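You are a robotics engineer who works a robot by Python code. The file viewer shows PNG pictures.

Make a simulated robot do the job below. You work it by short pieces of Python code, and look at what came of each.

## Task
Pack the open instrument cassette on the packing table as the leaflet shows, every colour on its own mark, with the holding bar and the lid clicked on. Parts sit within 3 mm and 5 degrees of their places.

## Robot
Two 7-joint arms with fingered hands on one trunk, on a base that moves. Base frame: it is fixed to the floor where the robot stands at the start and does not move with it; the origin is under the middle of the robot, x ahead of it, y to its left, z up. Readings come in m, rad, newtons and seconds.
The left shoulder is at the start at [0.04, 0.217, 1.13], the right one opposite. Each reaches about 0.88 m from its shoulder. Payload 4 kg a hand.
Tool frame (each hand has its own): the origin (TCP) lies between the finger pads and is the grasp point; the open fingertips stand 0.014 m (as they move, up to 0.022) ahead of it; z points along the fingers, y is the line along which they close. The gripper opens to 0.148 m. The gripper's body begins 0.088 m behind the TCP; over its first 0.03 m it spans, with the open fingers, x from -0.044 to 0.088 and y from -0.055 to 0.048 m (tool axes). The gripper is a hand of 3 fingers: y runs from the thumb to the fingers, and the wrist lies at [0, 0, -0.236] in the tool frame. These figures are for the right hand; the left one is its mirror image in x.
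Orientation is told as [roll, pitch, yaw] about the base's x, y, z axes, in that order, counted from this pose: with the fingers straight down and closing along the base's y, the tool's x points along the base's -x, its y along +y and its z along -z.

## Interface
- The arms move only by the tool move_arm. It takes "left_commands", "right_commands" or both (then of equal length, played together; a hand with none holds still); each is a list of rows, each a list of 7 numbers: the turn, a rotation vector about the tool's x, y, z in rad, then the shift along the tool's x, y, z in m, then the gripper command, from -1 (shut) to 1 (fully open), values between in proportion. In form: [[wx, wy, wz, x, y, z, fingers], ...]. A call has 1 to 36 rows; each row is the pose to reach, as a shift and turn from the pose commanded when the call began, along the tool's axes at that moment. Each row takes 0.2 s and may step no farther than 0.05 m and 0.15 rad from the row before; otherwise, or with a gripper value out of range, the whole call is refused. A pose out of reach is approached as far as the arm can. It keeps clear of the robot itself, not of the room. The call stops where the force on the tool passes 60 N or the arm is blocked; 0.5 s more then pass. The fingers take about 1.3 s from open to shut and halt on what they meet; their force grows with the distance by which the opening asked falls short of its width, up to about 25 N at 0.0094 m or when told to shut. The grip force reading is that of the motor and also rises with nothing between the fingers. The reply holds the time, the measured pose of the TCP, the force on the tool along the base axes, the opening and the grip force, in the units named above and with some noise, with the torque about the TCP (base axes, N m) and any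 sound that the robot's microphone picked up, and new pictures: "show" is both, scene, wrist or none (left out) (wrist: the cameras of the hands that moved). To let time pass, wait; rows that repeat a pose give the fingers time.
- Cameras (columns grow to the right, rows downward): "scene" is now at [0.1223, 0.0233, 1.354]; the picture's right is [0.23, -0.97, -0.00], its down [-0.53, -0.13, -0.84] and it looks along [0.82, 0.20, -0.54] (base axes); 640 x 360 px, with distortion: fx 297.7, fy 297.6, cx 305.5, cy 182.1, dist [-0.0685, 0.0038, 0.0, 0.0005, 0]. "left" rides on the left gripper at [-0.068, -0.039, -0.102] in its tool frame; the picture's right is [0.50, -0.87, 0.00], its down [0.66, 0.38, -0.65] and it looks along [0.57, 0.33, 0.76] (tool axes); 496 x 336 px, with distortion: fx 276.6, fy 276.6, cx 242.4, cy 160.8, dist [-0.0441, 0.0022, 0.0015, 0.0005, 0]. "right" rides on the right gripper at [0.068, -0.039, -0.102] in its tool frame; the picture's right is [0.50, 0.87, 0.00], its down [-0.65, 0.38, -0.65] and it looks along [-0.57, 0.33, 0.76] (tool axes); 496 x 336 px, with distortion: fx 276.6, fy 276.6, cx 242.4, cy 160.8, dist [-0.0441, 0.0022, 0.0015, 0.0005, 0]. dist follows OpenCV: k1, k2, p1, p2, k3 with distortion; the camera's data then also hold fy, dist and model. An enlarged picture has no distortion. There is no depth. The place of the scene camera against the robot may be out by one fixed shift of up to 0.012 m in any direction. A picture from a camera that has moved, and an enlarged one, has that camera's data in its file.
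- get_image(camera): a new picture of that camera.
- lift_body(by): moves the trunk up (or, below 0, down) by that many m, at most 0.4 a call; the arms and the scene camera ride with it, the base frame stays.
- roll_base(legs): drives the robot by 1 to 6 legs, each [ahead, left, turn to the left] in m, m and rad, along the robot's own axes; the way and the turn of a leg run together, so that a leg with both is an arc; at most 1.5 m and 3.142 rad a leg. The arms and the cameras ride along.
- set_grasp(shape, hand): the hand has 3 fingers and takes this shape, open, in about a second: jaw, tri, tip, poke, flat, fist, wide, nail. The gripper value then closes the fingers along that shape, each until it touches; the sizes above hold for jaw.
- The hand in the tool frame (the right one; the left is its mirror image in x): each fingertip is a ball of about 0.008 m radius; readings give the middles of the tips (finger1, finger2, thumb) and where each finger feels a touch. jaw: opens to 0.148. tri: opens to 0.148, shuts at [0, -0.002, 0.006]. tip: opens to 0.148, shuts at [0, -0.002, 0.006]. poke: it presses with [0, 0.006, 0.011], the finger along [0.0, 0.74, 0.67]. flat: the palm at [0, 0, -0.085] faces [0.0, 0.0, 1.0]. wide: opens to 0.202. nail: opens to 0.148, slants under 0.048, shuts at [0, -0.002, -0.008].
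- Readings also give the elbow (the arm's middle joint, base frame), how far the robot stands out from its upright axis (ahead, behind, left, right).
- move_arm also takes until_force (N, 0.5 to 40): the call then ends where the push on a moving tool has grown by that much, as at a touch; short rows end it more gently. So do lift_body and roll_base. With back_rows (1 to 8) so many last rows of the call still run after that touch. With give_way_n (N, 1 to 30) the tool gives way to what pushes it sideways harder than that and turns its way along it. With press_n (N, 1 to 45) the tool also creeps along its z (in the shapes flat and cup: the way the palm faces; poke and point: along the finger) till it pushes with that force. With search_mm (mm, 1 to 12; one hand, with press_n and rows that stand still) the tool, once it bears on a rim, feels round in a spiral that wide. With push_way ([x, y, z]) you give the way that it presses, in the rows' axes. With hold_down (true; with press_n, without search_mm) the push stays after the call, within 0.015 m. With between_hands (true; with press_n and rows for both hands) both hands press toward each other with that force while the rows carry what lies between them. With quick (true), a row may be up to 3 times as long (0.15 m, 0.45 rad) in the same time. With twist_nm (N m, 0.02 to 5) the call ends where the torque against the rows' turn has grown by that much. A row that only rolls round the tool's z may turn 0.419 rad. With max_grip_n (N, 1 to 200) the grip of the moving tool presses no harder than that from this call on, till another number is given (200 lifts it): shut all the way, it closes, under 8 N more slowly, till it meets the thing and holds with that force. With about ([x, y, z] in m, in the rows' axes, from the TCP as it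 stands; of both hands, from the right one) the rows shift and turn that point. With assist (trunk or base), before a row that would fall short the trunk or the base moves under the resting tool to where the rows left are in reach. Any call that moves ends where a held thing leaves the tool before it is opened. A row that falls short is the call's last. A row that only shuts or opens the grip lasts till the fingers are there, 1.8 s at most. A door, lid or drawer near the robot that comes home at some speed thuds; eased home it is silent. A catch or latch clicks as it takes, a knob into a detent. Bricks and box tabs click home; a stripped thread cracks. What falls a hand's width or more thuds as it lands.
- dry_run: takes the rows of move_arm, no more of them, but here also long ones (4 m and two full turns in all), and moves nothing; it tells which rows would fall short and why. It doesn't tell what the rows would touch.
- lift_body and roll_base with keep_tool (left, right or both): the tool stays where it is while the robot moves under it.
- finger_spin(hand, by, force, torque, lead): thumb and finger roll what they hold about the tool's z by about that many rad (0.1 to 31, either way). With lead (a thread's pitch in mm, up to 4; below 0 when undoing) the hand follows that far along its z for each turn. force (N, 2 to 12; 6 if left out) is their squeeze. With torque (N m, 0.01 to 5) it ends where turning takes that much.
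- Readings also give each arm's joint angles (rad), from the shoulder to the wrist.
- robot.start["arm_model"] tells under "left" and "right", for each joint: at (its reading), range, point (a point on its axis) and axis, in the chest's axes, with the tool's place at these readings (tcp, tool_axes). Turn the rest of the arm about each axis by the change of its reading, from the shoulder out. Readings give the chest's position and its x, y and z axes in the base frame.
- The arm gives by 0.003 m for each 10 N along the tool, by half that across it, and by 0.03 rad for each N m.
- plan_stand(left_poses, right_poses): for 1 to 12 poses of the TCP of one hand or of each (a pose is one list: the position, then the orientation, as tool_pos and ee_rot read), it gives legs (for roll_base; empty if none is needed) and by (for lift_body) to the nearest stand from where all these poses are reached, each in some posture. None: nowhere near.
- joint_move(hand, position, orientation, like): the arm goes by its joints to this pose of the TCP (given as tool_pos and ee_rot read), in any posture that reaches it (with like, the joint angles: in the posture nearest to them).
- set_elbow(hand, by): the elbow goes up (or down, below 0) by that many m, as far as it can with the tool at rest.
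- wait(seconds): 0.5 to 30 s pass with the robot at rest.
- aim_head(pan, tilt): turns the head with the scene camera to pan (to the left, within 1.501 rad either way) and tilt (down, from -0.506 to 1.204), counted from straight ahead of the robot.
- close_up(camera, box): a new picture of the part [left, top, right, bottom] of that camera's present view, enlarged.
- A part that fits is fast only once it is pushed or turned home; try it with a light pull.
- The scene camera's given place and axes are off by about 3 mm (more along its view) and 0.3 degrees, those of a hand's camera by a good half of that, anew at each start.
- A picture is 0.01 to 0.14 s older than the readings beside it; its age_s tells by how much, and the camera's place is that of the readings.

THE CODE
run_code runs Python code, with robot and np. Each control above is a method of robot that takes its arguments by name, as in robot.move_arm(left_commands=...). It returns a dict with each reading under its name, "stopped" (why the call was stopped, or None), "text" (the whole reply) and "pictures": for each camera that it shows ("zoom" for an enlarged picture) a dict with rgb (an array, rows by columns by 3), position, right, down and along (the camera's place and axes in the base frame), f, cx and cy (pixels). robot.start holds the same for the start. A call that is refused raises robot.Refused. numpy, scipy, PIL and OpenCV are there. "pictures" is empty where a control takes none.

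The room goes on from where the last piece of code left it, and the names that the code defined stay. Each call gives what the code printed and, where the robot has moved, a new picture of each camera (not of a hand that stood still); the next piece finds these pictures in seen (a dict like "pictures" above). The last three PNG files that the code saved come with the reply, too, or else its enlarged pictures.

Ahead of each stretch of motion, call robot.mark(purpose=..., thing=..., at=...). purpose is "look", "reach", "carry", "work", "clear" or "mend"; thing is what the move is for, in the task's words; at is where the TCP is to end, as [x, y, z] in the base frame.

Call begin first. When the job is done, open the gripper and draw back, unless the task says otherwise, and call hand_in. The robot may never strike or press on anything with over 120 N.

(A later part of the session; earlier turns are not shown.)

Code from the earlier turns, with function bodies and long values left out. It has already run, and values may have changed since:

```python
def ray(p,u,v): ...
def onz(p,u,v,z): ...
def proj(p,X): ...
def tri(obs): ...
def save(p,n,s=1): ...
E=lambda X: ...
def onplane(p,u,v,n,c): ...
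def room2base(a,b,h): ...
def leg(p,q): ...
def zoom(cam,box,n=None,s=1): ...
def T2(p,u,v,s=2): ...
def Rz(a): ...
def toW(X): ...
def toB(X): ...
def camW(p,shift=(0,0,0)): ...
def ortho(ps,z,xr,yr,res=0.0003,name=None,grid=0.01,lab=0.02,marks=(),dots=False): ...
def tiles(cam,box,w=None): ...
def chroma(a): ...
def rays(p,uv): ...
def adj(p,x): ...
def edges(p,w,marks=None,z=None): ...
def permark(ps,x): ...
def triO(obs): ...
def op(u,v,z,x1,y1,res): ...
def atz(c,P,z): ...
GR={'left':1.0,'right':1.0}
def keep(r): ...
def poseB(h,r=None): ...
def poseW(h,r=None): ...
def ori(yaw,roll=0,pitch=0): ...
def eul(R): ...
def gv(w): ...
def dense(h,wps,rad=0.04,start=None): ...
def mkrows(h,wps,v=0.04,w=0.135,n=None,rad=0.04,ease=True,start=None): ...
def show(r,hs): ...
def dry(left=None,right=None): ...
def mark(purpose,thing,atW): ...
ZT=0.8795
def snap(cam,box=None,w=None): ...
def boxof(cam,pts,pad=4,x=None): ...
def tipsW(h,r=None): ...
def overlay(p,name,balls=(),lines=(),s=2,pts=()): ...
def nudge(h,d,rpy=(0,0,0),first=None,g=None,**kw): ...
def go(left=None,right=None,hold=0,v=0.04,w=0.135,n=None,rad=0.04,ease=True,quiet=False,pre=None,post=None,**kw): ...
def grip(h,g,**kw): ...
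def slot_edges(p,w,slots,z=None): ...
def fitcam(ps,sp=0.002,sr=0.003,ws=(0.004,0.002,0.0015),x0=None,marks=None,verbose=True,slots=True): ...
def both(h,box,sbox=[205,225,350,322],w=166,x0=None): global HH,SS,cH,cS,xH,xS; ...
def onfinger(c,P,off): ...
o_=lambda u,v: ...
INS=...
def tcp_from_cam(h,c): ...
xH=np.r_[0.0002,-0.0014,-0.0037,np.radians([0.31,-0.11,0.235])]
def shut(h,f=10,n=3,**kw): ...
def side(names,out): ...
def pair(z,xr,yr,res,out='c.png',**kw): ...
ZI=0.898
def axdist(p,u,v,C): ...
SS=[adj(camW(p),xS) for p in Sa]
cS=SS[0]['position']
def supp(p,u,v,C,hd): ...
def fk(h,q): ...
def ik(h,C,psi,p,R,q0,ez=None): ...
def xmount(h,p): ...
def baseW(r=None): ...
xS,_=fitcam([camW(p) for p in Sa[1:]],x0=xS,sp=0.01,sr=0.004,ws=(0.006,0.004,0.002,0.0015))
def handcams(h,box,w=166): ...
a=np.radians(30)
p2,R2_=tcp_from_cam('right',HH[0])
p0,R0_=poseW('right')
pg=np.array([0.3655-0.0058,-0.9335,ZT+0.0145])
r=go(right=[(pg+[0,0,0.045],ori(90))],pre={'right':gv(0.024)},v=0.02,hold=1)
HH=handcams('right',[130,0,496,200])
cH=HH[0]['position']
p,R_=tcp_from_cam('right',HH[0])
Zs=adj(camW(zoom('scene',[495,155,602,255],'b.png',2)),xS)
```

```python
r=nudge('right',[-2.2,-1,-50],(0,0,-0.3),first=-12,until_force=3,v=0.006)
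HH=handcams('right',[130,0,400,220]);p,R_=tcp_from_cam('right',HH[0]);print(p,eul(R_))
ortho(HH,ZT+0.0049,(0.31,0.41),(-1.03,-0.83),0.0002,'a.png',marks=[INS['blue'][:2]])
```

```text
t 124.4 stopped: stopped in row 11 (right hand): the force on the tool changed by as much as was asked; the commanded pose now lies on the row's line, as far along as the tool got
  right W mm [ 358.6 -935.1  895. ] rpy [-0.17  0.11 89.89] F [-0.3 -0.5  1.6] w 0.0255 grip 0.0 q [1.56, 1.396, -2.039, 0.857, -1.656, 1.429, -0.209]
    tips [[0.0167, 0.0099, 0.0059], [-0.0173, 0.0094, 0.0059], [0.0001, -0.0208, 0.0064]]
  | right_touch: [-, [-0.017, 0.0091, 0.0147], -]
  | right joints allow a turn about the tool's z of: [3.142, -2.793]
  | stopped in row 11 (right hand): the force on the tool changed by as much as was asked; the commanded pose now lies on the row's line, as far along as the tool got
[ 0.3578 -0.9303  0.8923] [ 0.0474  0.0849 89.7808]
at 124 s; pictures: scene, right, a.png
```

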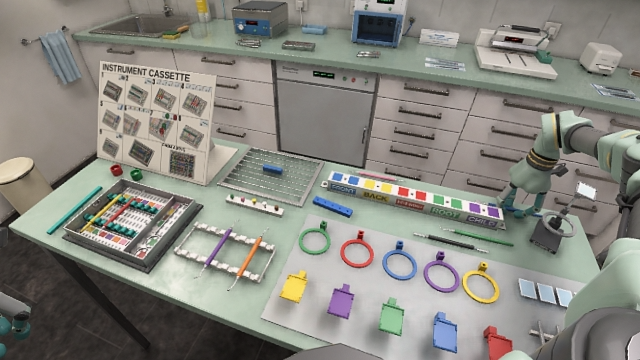

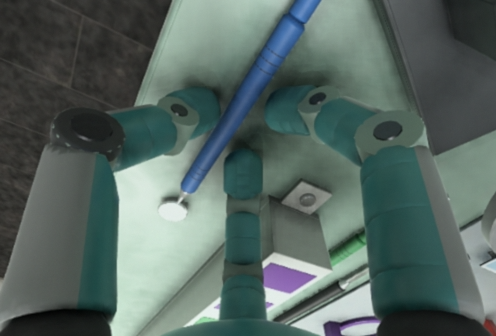

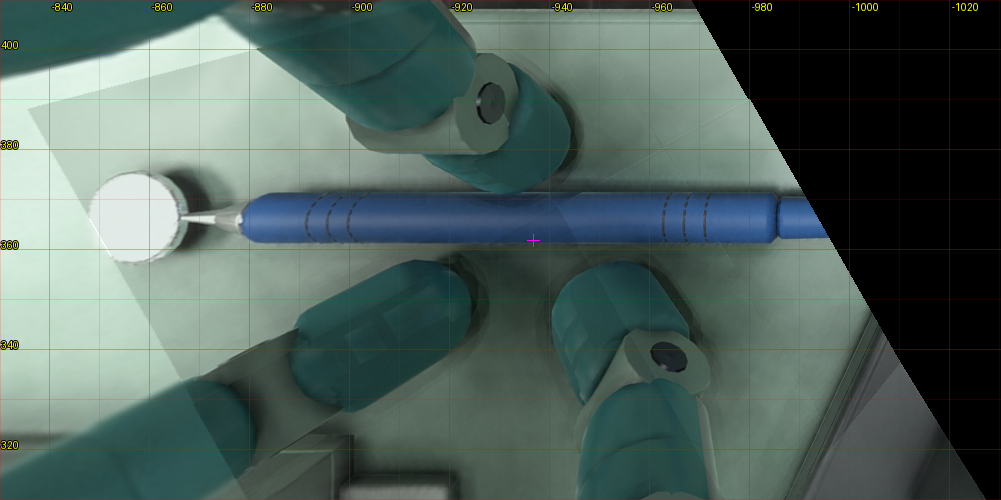

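```python
r=shut('right',5,n=4,press_n=4)
HH=handcams('right',[130,0,400,220]);p,R_=tcp_from_cam('right',HH[0]);print(p,eul(R_))
ortho(HH,ZT+0.0049,(0.31,0.41),(-1.03,-0.83),0.0002,'a.png',marks=[INS['blue'][:2]])
```

```text
t 126.1 stopped: None
  right W mm [ 359.  -935.1  895.1] rpy [-0.46  0.11 89.89] F [-0.4 -0.7  2.3] w 0.0083 grip 5.6 q [1.559, 1.396, -2.039, 0.857, -1.658, 1.426, -0.206]
    tips [[0.0059, 0.005, 0.0061], [-0.006, 0.0047, 0.0048], [-0.0002, -0.0153, 0.0057]]
  | left_mean force: [0.01, 0.01, 0.03]
  | right_mean force: [0.25, 0.6, 3.56]
  | right_touch: [[0.0031, 0.0014, 0.0075], -, [-0.0001, -0.0104, 0.0087]]
  | right joints allow a turn about the tool's z of: [3.142, -2.793]
[ 0.3584 -0.9308  0.8915] [-0.1063  0.2711 89.9401]
at 126 s; pictures: scene, right, a.png
```

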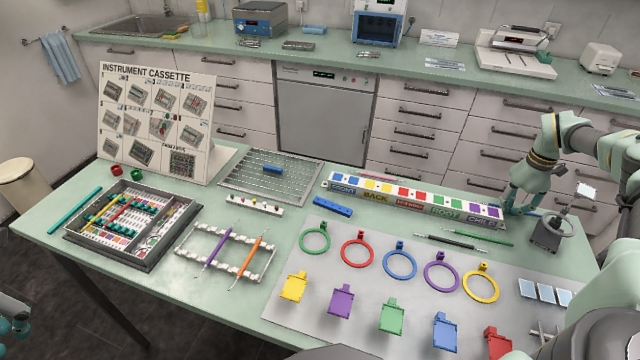

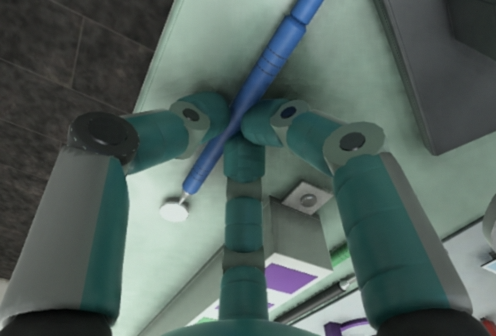

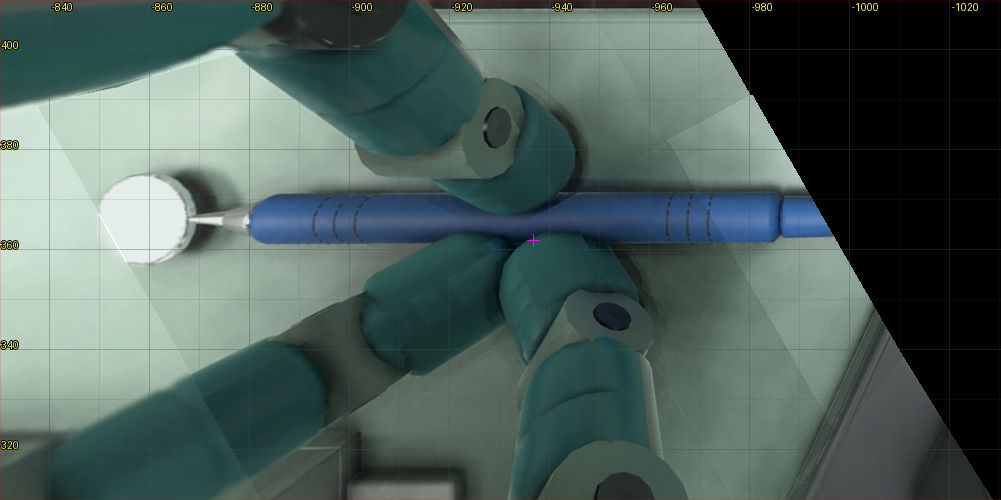

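```python
p0,R0_=poseW('right')
DY=0.315
ph=np.array([0.0,0.077+0.005-DY,0.965])
rw=[(p0+[0,0,0.075],ori(90)),(p0+[-0.03,0.10,0.085],ori(85)),(ph,ori(0))]
dry(right=rw)
mark('carry','blue instrument',[0,0.082,0.928])
r=go(right=[(p0+[0,0,0.03],ori(90))],v=0.01,hold=1)
HH=handcams('right',[130,0,400,220]);p,R_=tcp_from_cam('right',HH[0]);print(p,eul(R_))
ortho(HH,p[2]-0.0072,(0.31,0.41),(-1.03,-0.83),0.0002,'a.png')
```

```text
24 every row is in reach
right fingertips at the last pose, as now bent (base frame): [[0.881, 0.448, 0.96], [0.87, 0.451, 0.961], [0.882, 0.469, 0.96]]
t 127.5 stopped: None
  right W mm [ 360.4 -933.4  923.7] rpy [ 0.   -0.17 89.78] F [ 0.2  0.2 -1.2] w 0.0081 grip 5.1 q [1.658, 1.421, -2.025, 0.881, -1.768, 1.539, -0.232]
    tips [[0.0068, 0.0041, 0.0057], [-0.006, 0.0047, 0.0048], [-0.0002, -0.0153, 0.0057]]
  | right_touch: [-, -, [0.0001, -0.0097, 0.0075]]
  | right joints allow a turn about the tool's z of: [3.142, -2.793]
[ 0.3592 -0.9293  0.9217] [ 0.1703 -0.3333 89.8788]
at 128 s; pictures: scene, right, a.png
```

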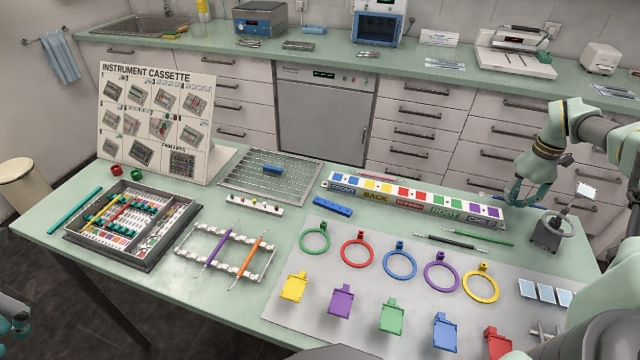

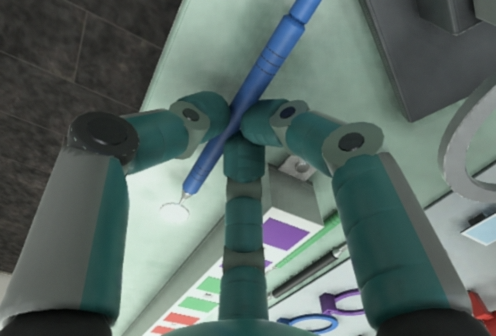

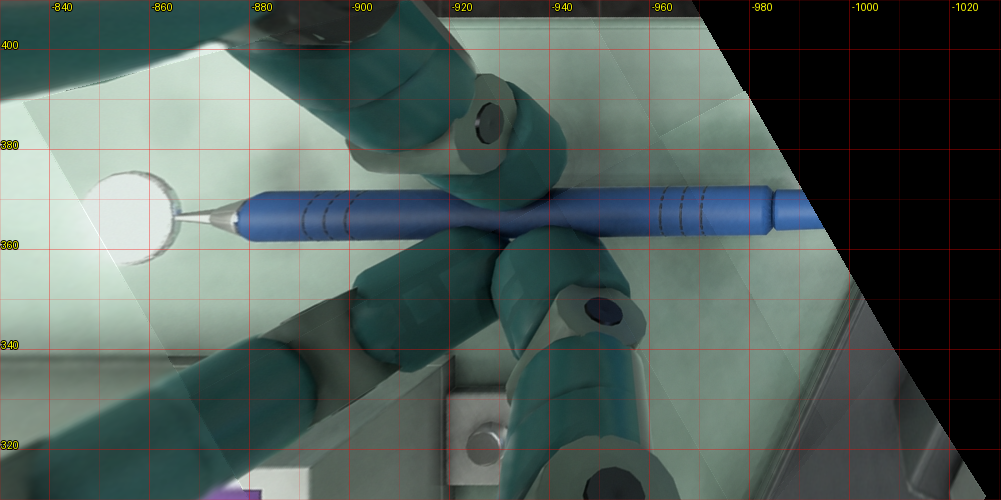

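```python
r=go(right=[(p0+[0,0,0.08],ori(90)),(p0+[-0.03,0.10,0.085],ori(85)),(ph,ori(0))],rad=0.04,v=0.036,w=0.12)
if r['stopped'] is None and r['right_width']>0.004:
    b=baseW();tgt=np.array([-0.412,b[1]+DY,b[2]])
    r=keep(robot.roll_base(legs=[leg(b,tgt)]));show(r,['right']);print(baseW())
    r=keep(robot.aim_head(pan=-0.2,tilt=0.85))
```

```text
t 133.8 stopped: None
  right W mm [  -6.4 -233.9  964.6] rpy [-0.23  0.23  0.27] F [ 0.7 -0.6 -0.2] w 0.0074 grip 4.7 q [1.543, 0.086, -1.646, 1.108, -2.121, 1.798, 2.824]
    tips [[0.0068, 0.0041, 0.0057], [-0.0057, 0.0038, 0.0054], [-0.0002, -0.0153, 0.0057]]
  | right_touch: [-, -, [0.0001, -0.01, 0.008]]
  | right joints allow a turn about the tool's z of: [0.175, -5.76]
t 136.8 stopped: None
  right W mm [-20.8  84.1 964.5] rpy [-0.17  0.17  0.27] F [-0.9  0.2 -0.1] w 0.0074 grip 5.0 q [1.545, 0.087, -1.646, 1.112, -2.121, 1.798, 2.824]
    tips [[0.0068, 0.0041, 0.0057], [-0.0057, 0.0038, 0.0054], [-0.0002, -0.0153, 0.0057]]
  | right_touch: [-, -, [0.0001, -0.0099, 0.0072]]
[-0.4244 -0.3322  0.7953]
at 138 s; pictures: scene, right, left
```

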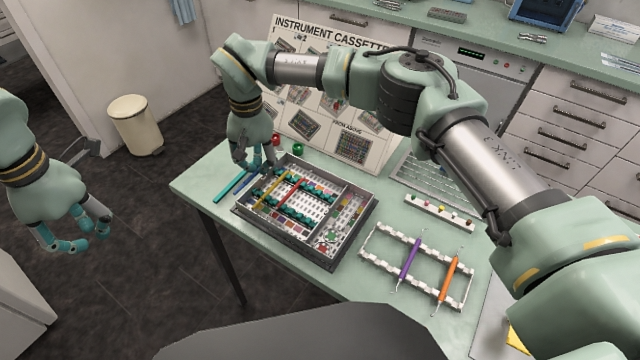

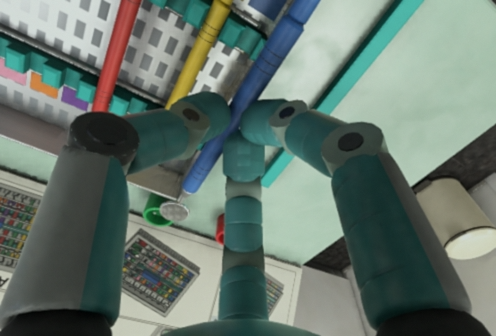

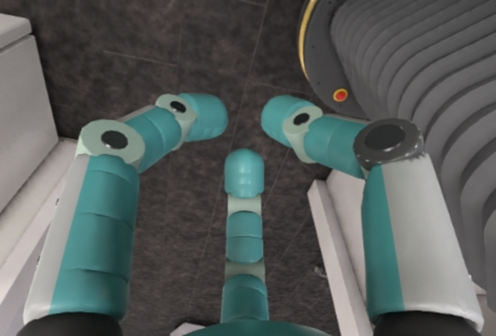

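```python
r=go(right=[([-0.001,0.0835,0.95],ori(0)),([-0.001,0.0835,0.934],ori(0))],v=0.012,rad=0.008,hold=1)
def reg(h,hbox=[0,0,496,250],w=166):
    global xS,SS,HH,cS,cH,xH
    sb=boxof('scene',[[x,y,0.89] for x in(-0.09,0.09) for y in(0.09,-0.15)],pad=0)
    Sa=snap('scene',sb);xS,_=fitcam([camW(p) for p in Sa[1:]],x0=xS,sp=0.003);SS=[adj(camW(p),xS) for p in Sa];cS=SS[0]['position']
    if h:
        Lc=[camW(p) for p in snap(h,hbox,w=w)];x0=xmount(h,Lc[0]);xH,_=fitcam(Lc[1:],x0=x0,sp=0.0015,sr=0.002);HH=[adj(p,xH) for p in Lc];cH=HH[0]['position']
        p,R_=tcp_from_cam(h,HH[0]);print('derived tcp',np.round(p*1e3,1),np.round(eul(R_),2),'dx',np.round((xH[:3]-x0[:3])*1e3,1),'cS',cS,'cH',cH)
reg('right')
pair(0.923,(-0.1,0.1),(0.035,0.115),0.00018)
```

```text
t 139.5 stopped: None
  right W mm [ -1.8  83.3 934.6] rpy [-0.11 -0.23 -0.3 ] F [ 0.2  0.2 -0.7] w 0.0074 grip 5.3 q [1.494, 0.094, -1.656, 1.056, -2.136, 1.745, 2.801]
    tips [[0.0068, 0.0041, 0.0057], [-0.0057, 0.0038, 0.0054], [-0.0002, -0.0153, 0.0057]]
  | right_touch: [-, -, [0.0, -0.0095, 0.0084]]
  | right joints allow a turn about the tool's z of: [0.524, -5.76]
edges 1569 inl 1515 rms mm 0.130 shift mm [-7.69  1.38 -1.21] rot deg [ 0.001 -0.012 -0.216] bias 0.04
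edges 200 inl 187 rms mm 0.131 shift mm [ 2.45  0.19 -3.5 ] rot deg [ 0.166 -0.052  0.015] bias 0.06
derived tcp [  2.5  85.4 933.5] [ 0.06 -0.19 -0.23] dx [-0.7 -0.9 -0.6] cS [-0.3425 -0.2619  1.4354] cH [-0.066   0.0465  1.0352]
at 140 s; pictures: scene, right, c.png
```

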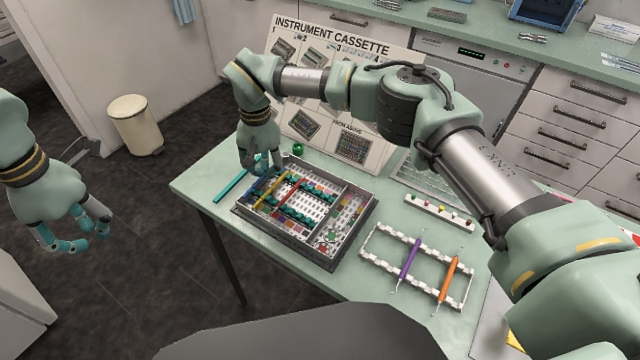

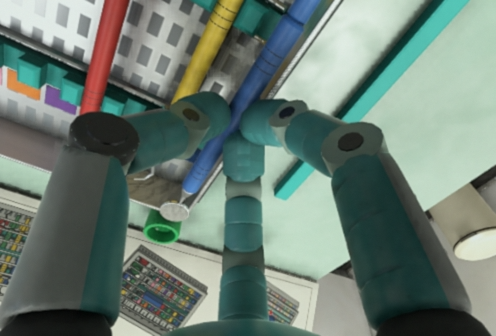

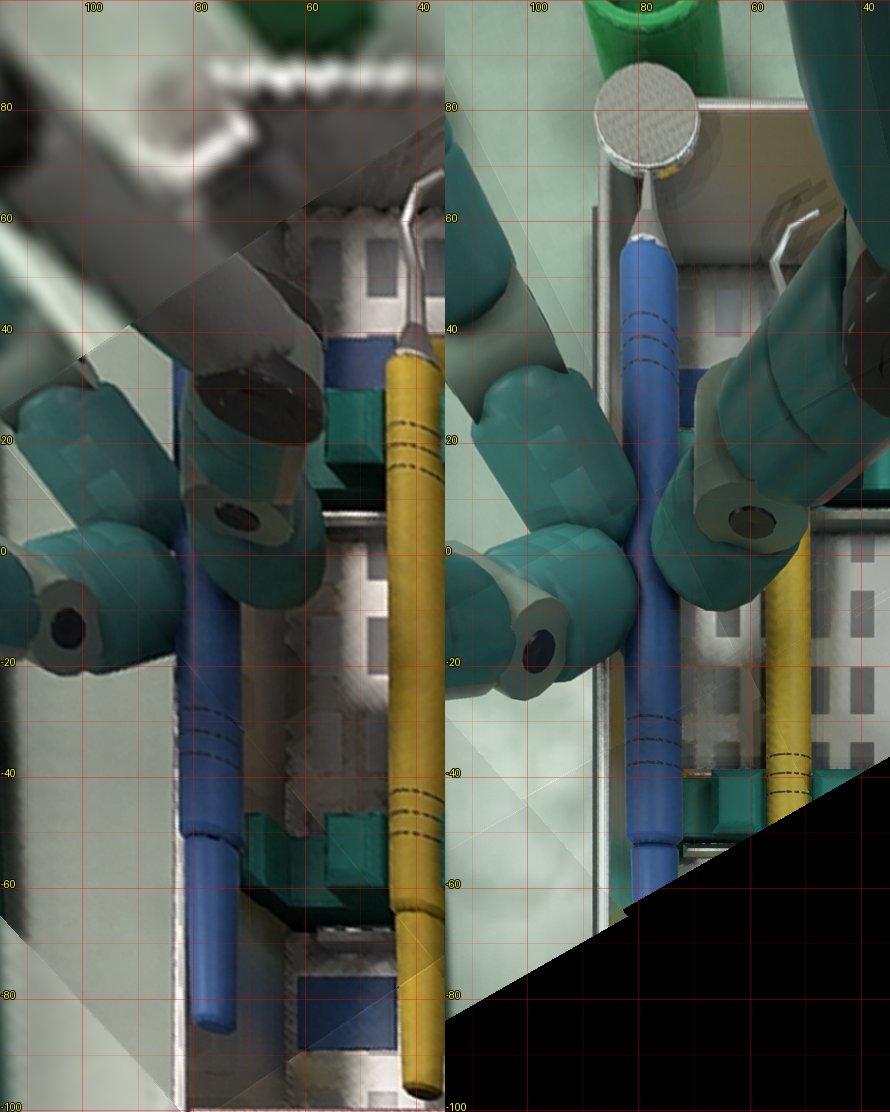

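```python
r=nudge('right',[0,-1.3,-10],(0,0,-0.6),first=-2,until_force=2,v=0.003)
reg('right');pair(0.915,(-0.1,0.1),(0.035,0.115),0.00018)
```

```text
t 141.3 stopped: stopped in row 6 (right hand): the force on the tool changed by as much as was asked; the commanded pose now lies on the row's line, as far along as the tool got
  right W mm [ -1.1  82.  928.9] rpy [ 0.46  0.11 -0.65] F [ 0.6 -0.  -1.1] w 0.0068 grip 5.2 q [1.48, 0.105, -1.651, 1.066, -2.14, 1.73, 2.817]
    tips [[0.0065, 0.0022, 0.005], [-0.006, 0.0018, 0.0055], [0.0001, -0.0109, 0.0038]]
  | right joints allow a turn about the tool's z of: [0.524, -5.76]
  | stopped in row 6 (right hand): the force on the tool changed by as much as was asked; the commanded pose now lies on the row's line, as far along as the tool got
edges 1545 inl 1478 rms mm 0.129 shift mm [-7.52  1.36 -1.09] rot deg [ 0.005  0.007 -0.212] bias 0.03
edges 187 inl 166 rms mm 0.151 shift mm [ 2.8   0.46 -1.84] rot deg [ 0.252 -0.039  0.005] bias 0.07
derived tcp [  2.5  83.4 926.6] [ 0.54  0.15 -0.65] dx [-0.3 -0.6  1.1] cS [-0.3424 -0.2621  1.4355] cH [-0.0657  0.0442  1.0284]
at 142 s; pictures: scene, right, c.png
```

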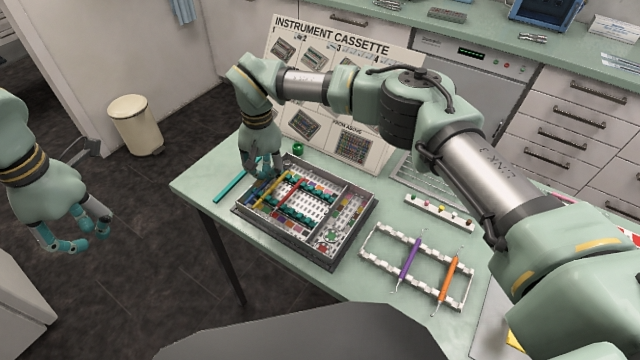

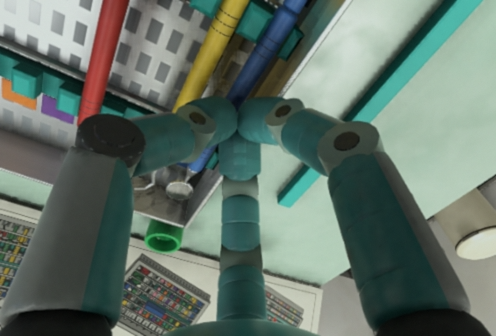

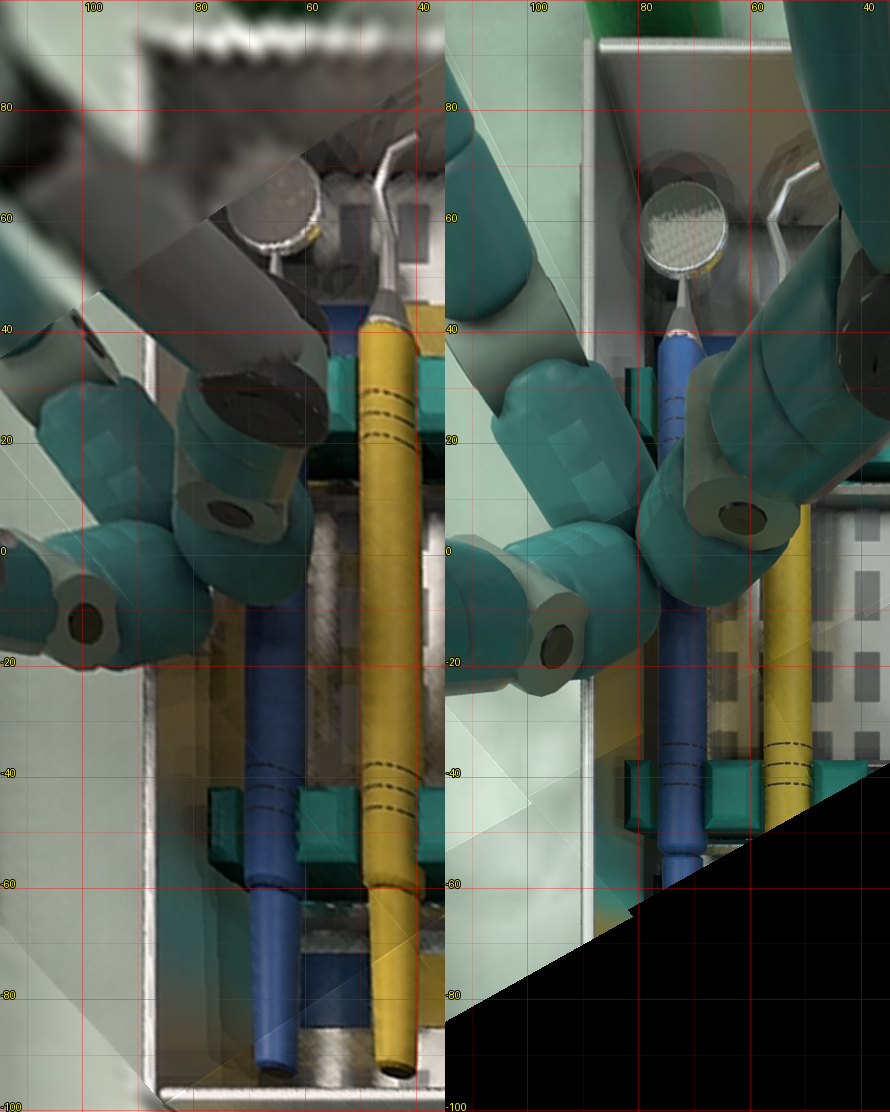

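```python
p0,R0_=poseW('right')
pg=np.array([0.2407,-0.8455,ZT+0.0147])
rw=[(p0+[0,-0.005,0.06],ori(0),gv(0.024)),([0.10,-0.36,1.0],ori(-25)),(pg+[0,0,0.09],ori(-90)),(pg+[0,0,0.052],ori(-90))]
d=dry(right=rw)
mark('reach','green instrument',pg)
if 'every row' in d['text']:
    r=go(right=rw,rad=0.05,v=0.045,hold=1)
    HH=handcams('right',[100,0,496,250]);cH=HH[0]['position'];p,R_=tcp_from_cam('right',HH[0]);print(p,eul(R_),cH)
    ortho(HH,ZT+0.0049,(0.17,0.33),(-0.95,-0.75),0.0002,'a.png',marks=[INS['green'][:2]])
    reg(None);ortho(SS,ZI,(-0.1,0.1),(-0.1,0.1),0.0002,'b.png')
```

```text
28 every row is in reach
right fingertips at the last pose, as now bent (base frame): [[0.829, 1.106, 0.944], [0.832, 1.119, 0.944], [0.844, 1.108, 0.945]]
t 148.3 stopped: None
  right W mm [ 239.5 -843.7  950.6] rpy [  0.11  -0.4  -90.03] F [0.  0.6 0.1] w 0.0251 grip 0.0 q [1.237, 1.801, -1.7, 0.806, -1.653, 1.546, 2.433]
    tips [[0.0169, 0.0102, 0.0064], [-0.0169, 0.0106, 0.0058], [0.0007, -0.0197, 0.0061]]
  | right joints allow a turn about the tool's z of: [0.524, -5.411]
[ 0.2425 -0.8472  0.9487] [  0.4117  -0.3999 -89.9504] [ 0.2027 -0.7785  1.0499]
edges 1525 inl 1474 rms mm 0.127 shift mm [-7.9   1.53 -1.38] rot deg [-0.009 -0.037 -0.216] bias 0.05
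at 148 s; pictures: scene, right, a.png, b.png
```

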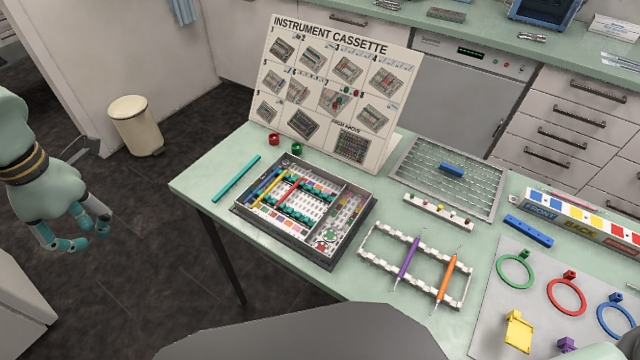

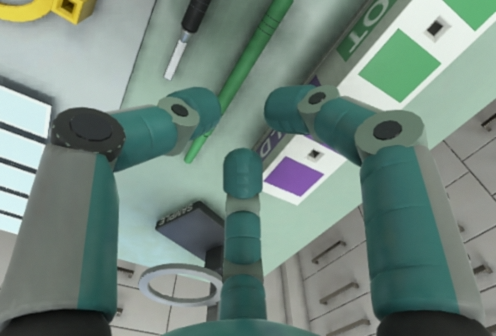

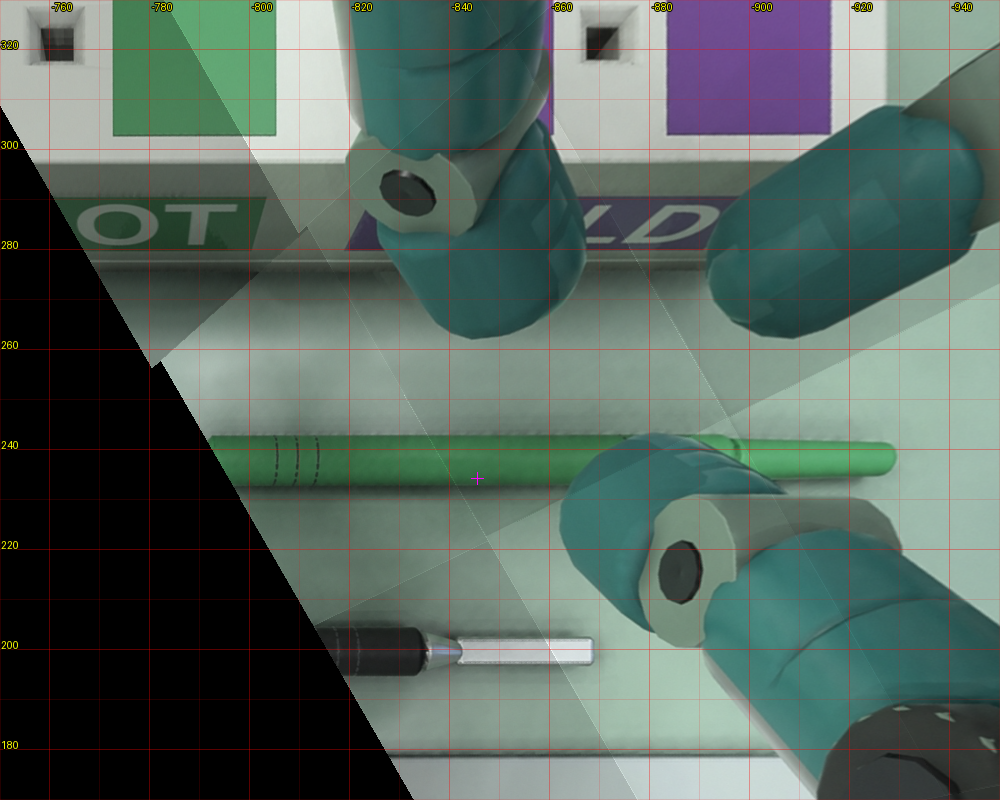

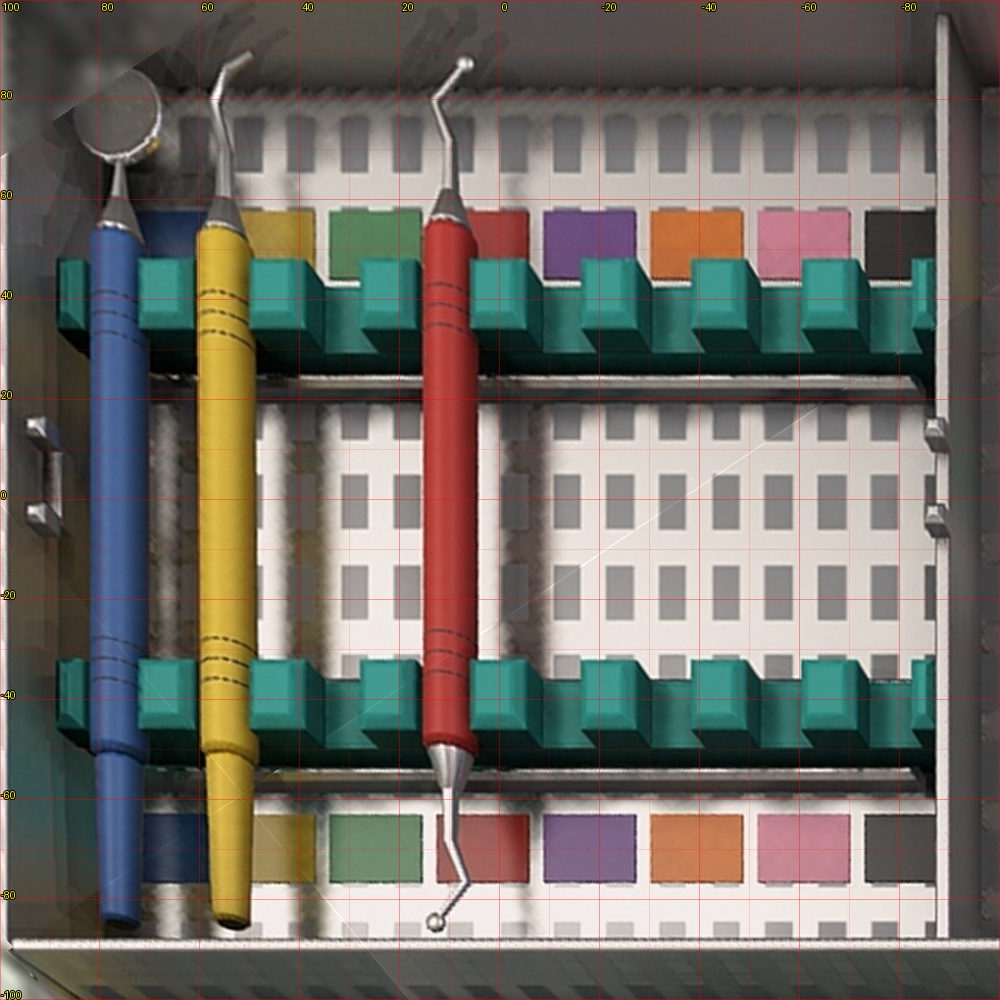

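```python
r=nudge('right',[1.8,-0.5,-60],(0.0,0.0,0.0),first=-15,until_force=3,v=0.006)
HH=handcams('right',[130,0,400,220]);p,R_=tcp_from_cam('right',HH[0]);print(p,eul(R_))
ortho(HH,ZT+0.0049,(0.18,0.30),(-0.95,-0.77),0.0002,'a.png')
```

```text
t 151.6 stopped: stopped in row 12 (right hand): the force on the tool changed by as much as was asked; the commanded pose now lies on the row's line, as far along as the tool got
  right W mm [ 242.  -845.3  895.7] rpy [  0.    -0.4  -90.03] F [-0.4  1.6  1. ] w 0.0238 grip 0.0 q [1.311, 1.703, -2.056, 0.693, -1.325, 1.356, 2.4]
    tips [[0.0169, 0.0102, 0.0064], [-0.0169, 0.0106, 0.0058], [0.0007, -0.0197, 0.0061]]
  | right_touch: [-, -, [0.0017, -0.0207, 0.0152]]
  | right joints allow a turn about the tool's z of: [0.524, -5.411]
  | stopped in row 12 (right hand): the force on the tool changed by as much as was asked; the commanded pose now lies on the row's line, as far along as the tool got
[ 0.2438 -0.8481  0.8925] [  0.2054  -0.3949 -90.0291]
at 152 s; pictures: scene, right, a.png
```

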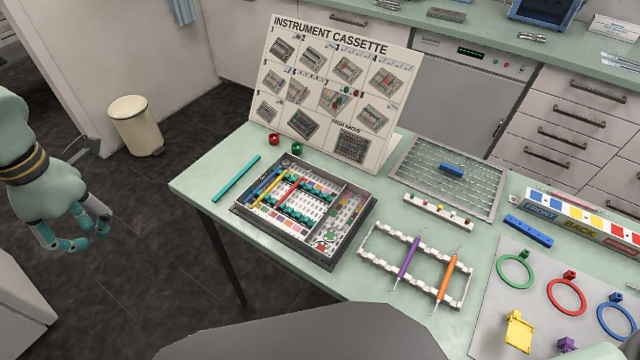

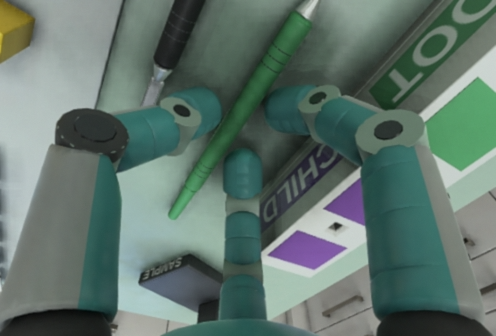

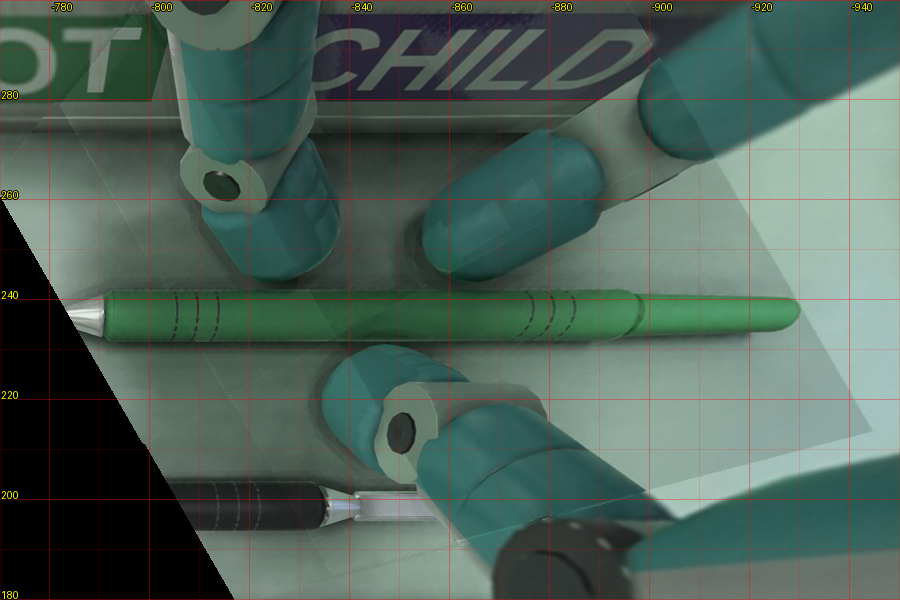

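```python
r=shut('right',5,n=4,press_n=4)
p0,R0_=poseW('right')
mark('carry','green instrument',[-0.002,0.026,0.917])
if r['right_width']>0.004:
    r=go(right=[(p0+[-0.002,0,0.05],ori(-90)),(p0+[-0.01,0.02,0.085],ori(-65))],v=0.02,rad=0.015)
HH=handcams('right',[130,0,400,220]);p,R_=tcp_from_cam('right',HH[0]);print(p,eul(R_))
rw=[([0.13,-0.42,1.0],ori(50)),([0.0,0.0,0.975],ori(170)),([-0.002,0.026,0.945],ori(180))]
print(len(mkrows('right',rw,v=0.045,w=0.145)));d=dry(right=rw)
```

```text
t 153.4 stopped: None
  right W mm [ 242.  -845.5  895.8] rpy [  0.    -0.4  -90.03] F [ 0.3 -0.2  1.6] w 0.0073 grip 4.3 q [1.309, 1.703, -2.056, 0.693, -1.323, 1.354, 2.4]
    tips [[0.0059, 0.0037, 0.0063], [-0.0064, 0.0043, 0.0066], [-0.0001, -0.0162, 0.0062]]
  | left_mean force: [-0.08, -0.19, 0.14]
  | right_mean force: [0.12, 0.4, 3.29]
  | right_touch: [-, [-0.0029, 0.0007, 0.0064], [-0.0001, -0.0107, 0.0091]]
  | right joints allow a turn about the tool's z of: [0.524, -5.411]
t 155.4 stopped: None
  right W mm [ 229.3 -826.3  978. ] rpy [ -0.17   0.   -65.1 ] F [-0.  -0.2 -0.2] w 0.0071 grip 5.5 q [1.103, 1.881, -1.527, 0.977, -1.686, 1.574, 2.091]
    tips [[0.0059, 0.0037, 0.0063], [-0.0064, 0.0043, 0.0066], [-0.0001, -0.0162, 0.0062]]
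  | right_touch: [-, -, [0.0007, -0.0098, 0.0086]]
  | right joints allow a turn about the tool's z of: [0.873, -5.061]
[ 0.2344 -0.8285  0.9763] [  0.1133   0.0357 -64.9888]
32
34 right hand would fall short: row 25 (row 25: joint 5, 7 at its end (1 is at the shoulder); short by 0.016 m and 3.543 rad; another posture of the arm reaches the last pose; with assist the robot looks for a place from which the rows are in reach)
right fingertips at the last pose, as now bent (base frame): [[0.794, 0.212, 0.941], [0.806, 0.209, 0.941], [0.794, 0.191, 0.941]]
at 155 s; pictures: scene, right, 662_zoom.png, 663_zoom.png, 664_zoom.png
```

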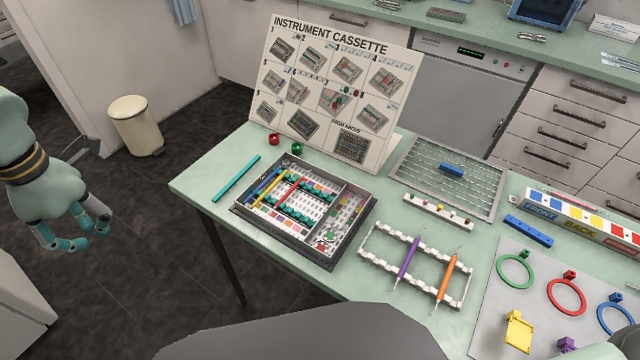

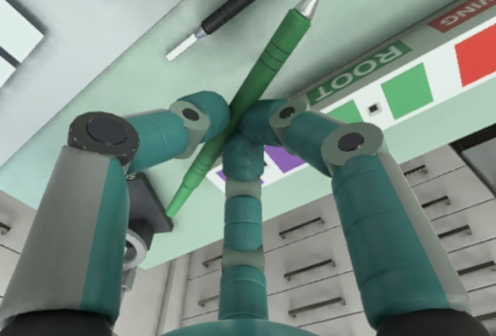

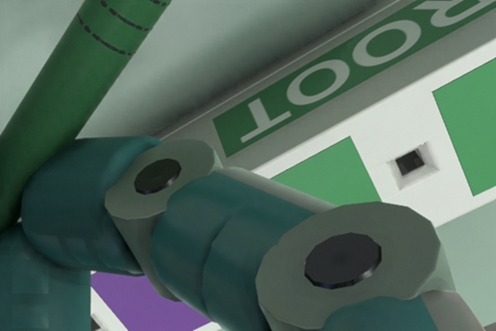

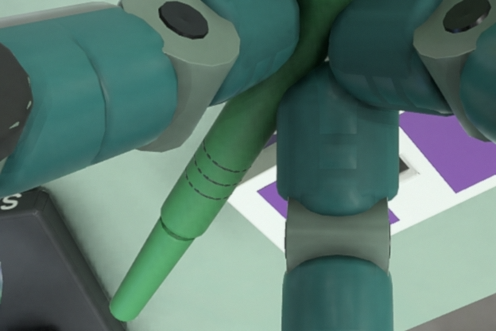

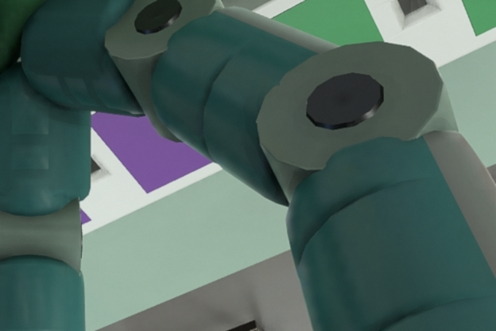

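```python
_mk=mkrows
def mkrows(*a,**k):
    rows=_mk(*a,**k);prev=np.zeros(3)
    for r_ in rows:
        w=np.array(r_[:3]);n=np.linalg.norm(w)
        if n>1e-6:
            alt=w-2*np.pi*w/n
            if np.linalg.norm(alt-prev)<np.linalg.norm(w-prev): w=alt
        r_[:3]=[float(x) for x in w];prev=w
    return rows
d=dry(right=rw)
if 'every row' in d['text']:
    r=go(right=rw,v=0.045,w=0.14,hold=1)
    reg('right');pair(0.935,(-0.1,0.1),(-0.01,0.07),0.00018)
```

```text
34 every row is in reach
right fingertips at the last pose, as now bent (base frame): [[0.794, 0.212, 0.941], [0.806, 0.209, 0.941], [0.794, 0.191, 0.941]]
t 159.5 stopped: stopped in row 19 (right hand): the held thing left the tool; the commanded pose is now the measured one
  right W mm [ 121.  -392.7 1000.6] rpy [ 0.06 -0.06 57.81] F [-0.5 -0.2  0. ] w 0.0001 grip 0.1 q [1.018, 1.478, -0.981, 2.159, -2.25, 1.995, 1.365]
    tips [[0.0071, 0.0039, 0.0087], [-0.0056, 0.003, 0.0073], [-0.0002, -0.01, 0.0058]]
  | right joints allow a turn about the tool's z of: [1.571, -4.363]
  | heard: thud
  | stopped in row 19 (right hand): the held thing left the tool; the commanded pose is now the measured one
edges 1558 inl 1503 rms mm 0.125 shift mm [-7.64  1.76 -1.34] rot deg [-0.01  -0.016 -0.213] bias 0.05
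edges 22 inl 21 rms mm 0.129 shift mm [-0.69  3.2  -4.03] rot deg [0.152 0.207 0.078] bias 0.01
derived tcp [ 122.2 -387.5  998.6] [ 0.29  0.14 57.81] dx [-1.4  0.  -1.1] cS [-0.3419 -0.2652  1.4361] cH [ 0.1196 -0.4659  1.1006]
at 160 s; pictures: scene, right, c.png
```

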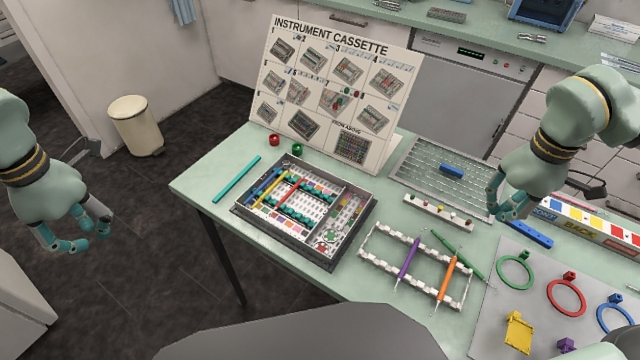

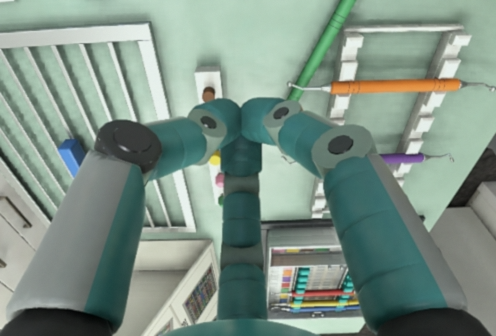

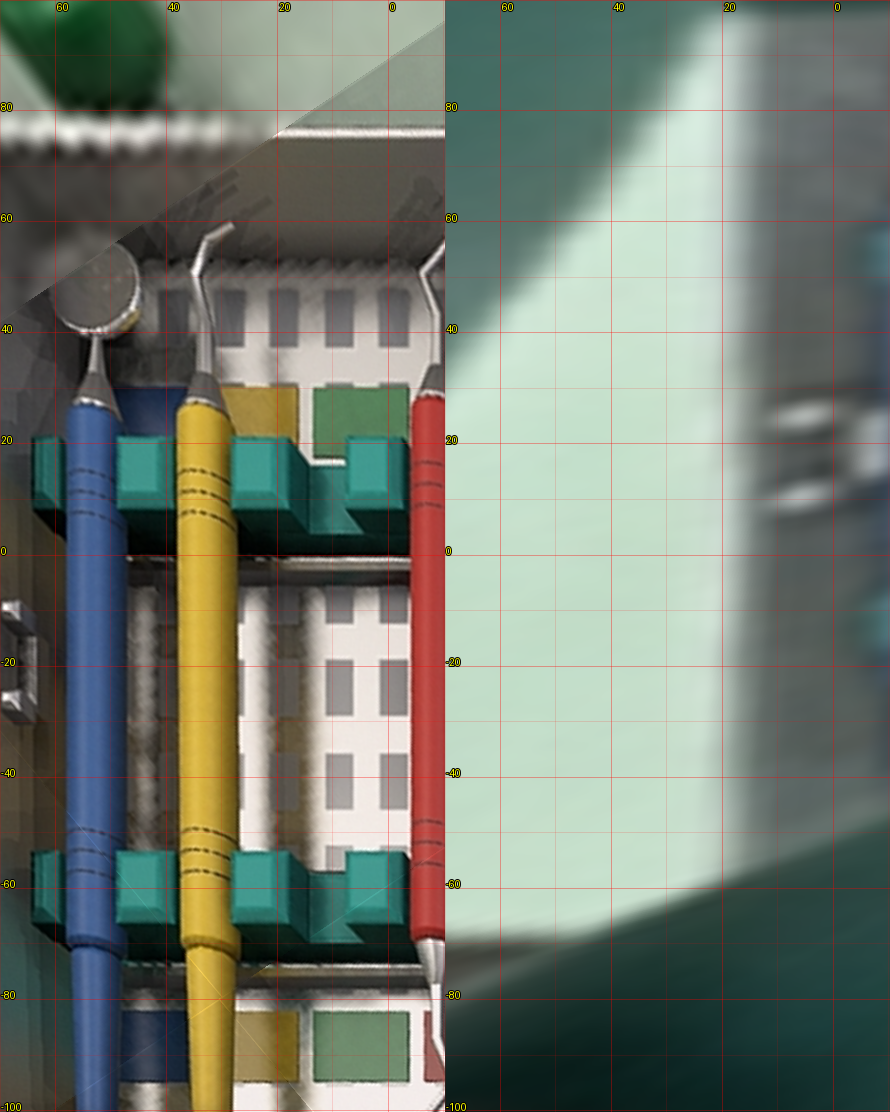

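```python
Sf=snap('scene',[385,195,505,300]);SF=[adj(camW(p),xS) for p in Sf]
ortho(SF,ZT+0.0049,(-0.03,0.19),(-0.48,-0.2),0.00022,'a.png')
HH=handcams('right',[170,0,420,200],w=124);cH=HH[0]['position']
ortho(HH,ZT+0.0049,(-0.03,0.19),(-0.48,-0.2),0.00022,'b.png')
save(zoom('scene',[400,215,507,295]),'c.png',2);print(cS,cH)
```

```text
[-0.3419 -0.2652  1.4361] [ 0.121  -0.4659  1.1017]
at 160 s; pictures: a.png, b.png, c.png
```

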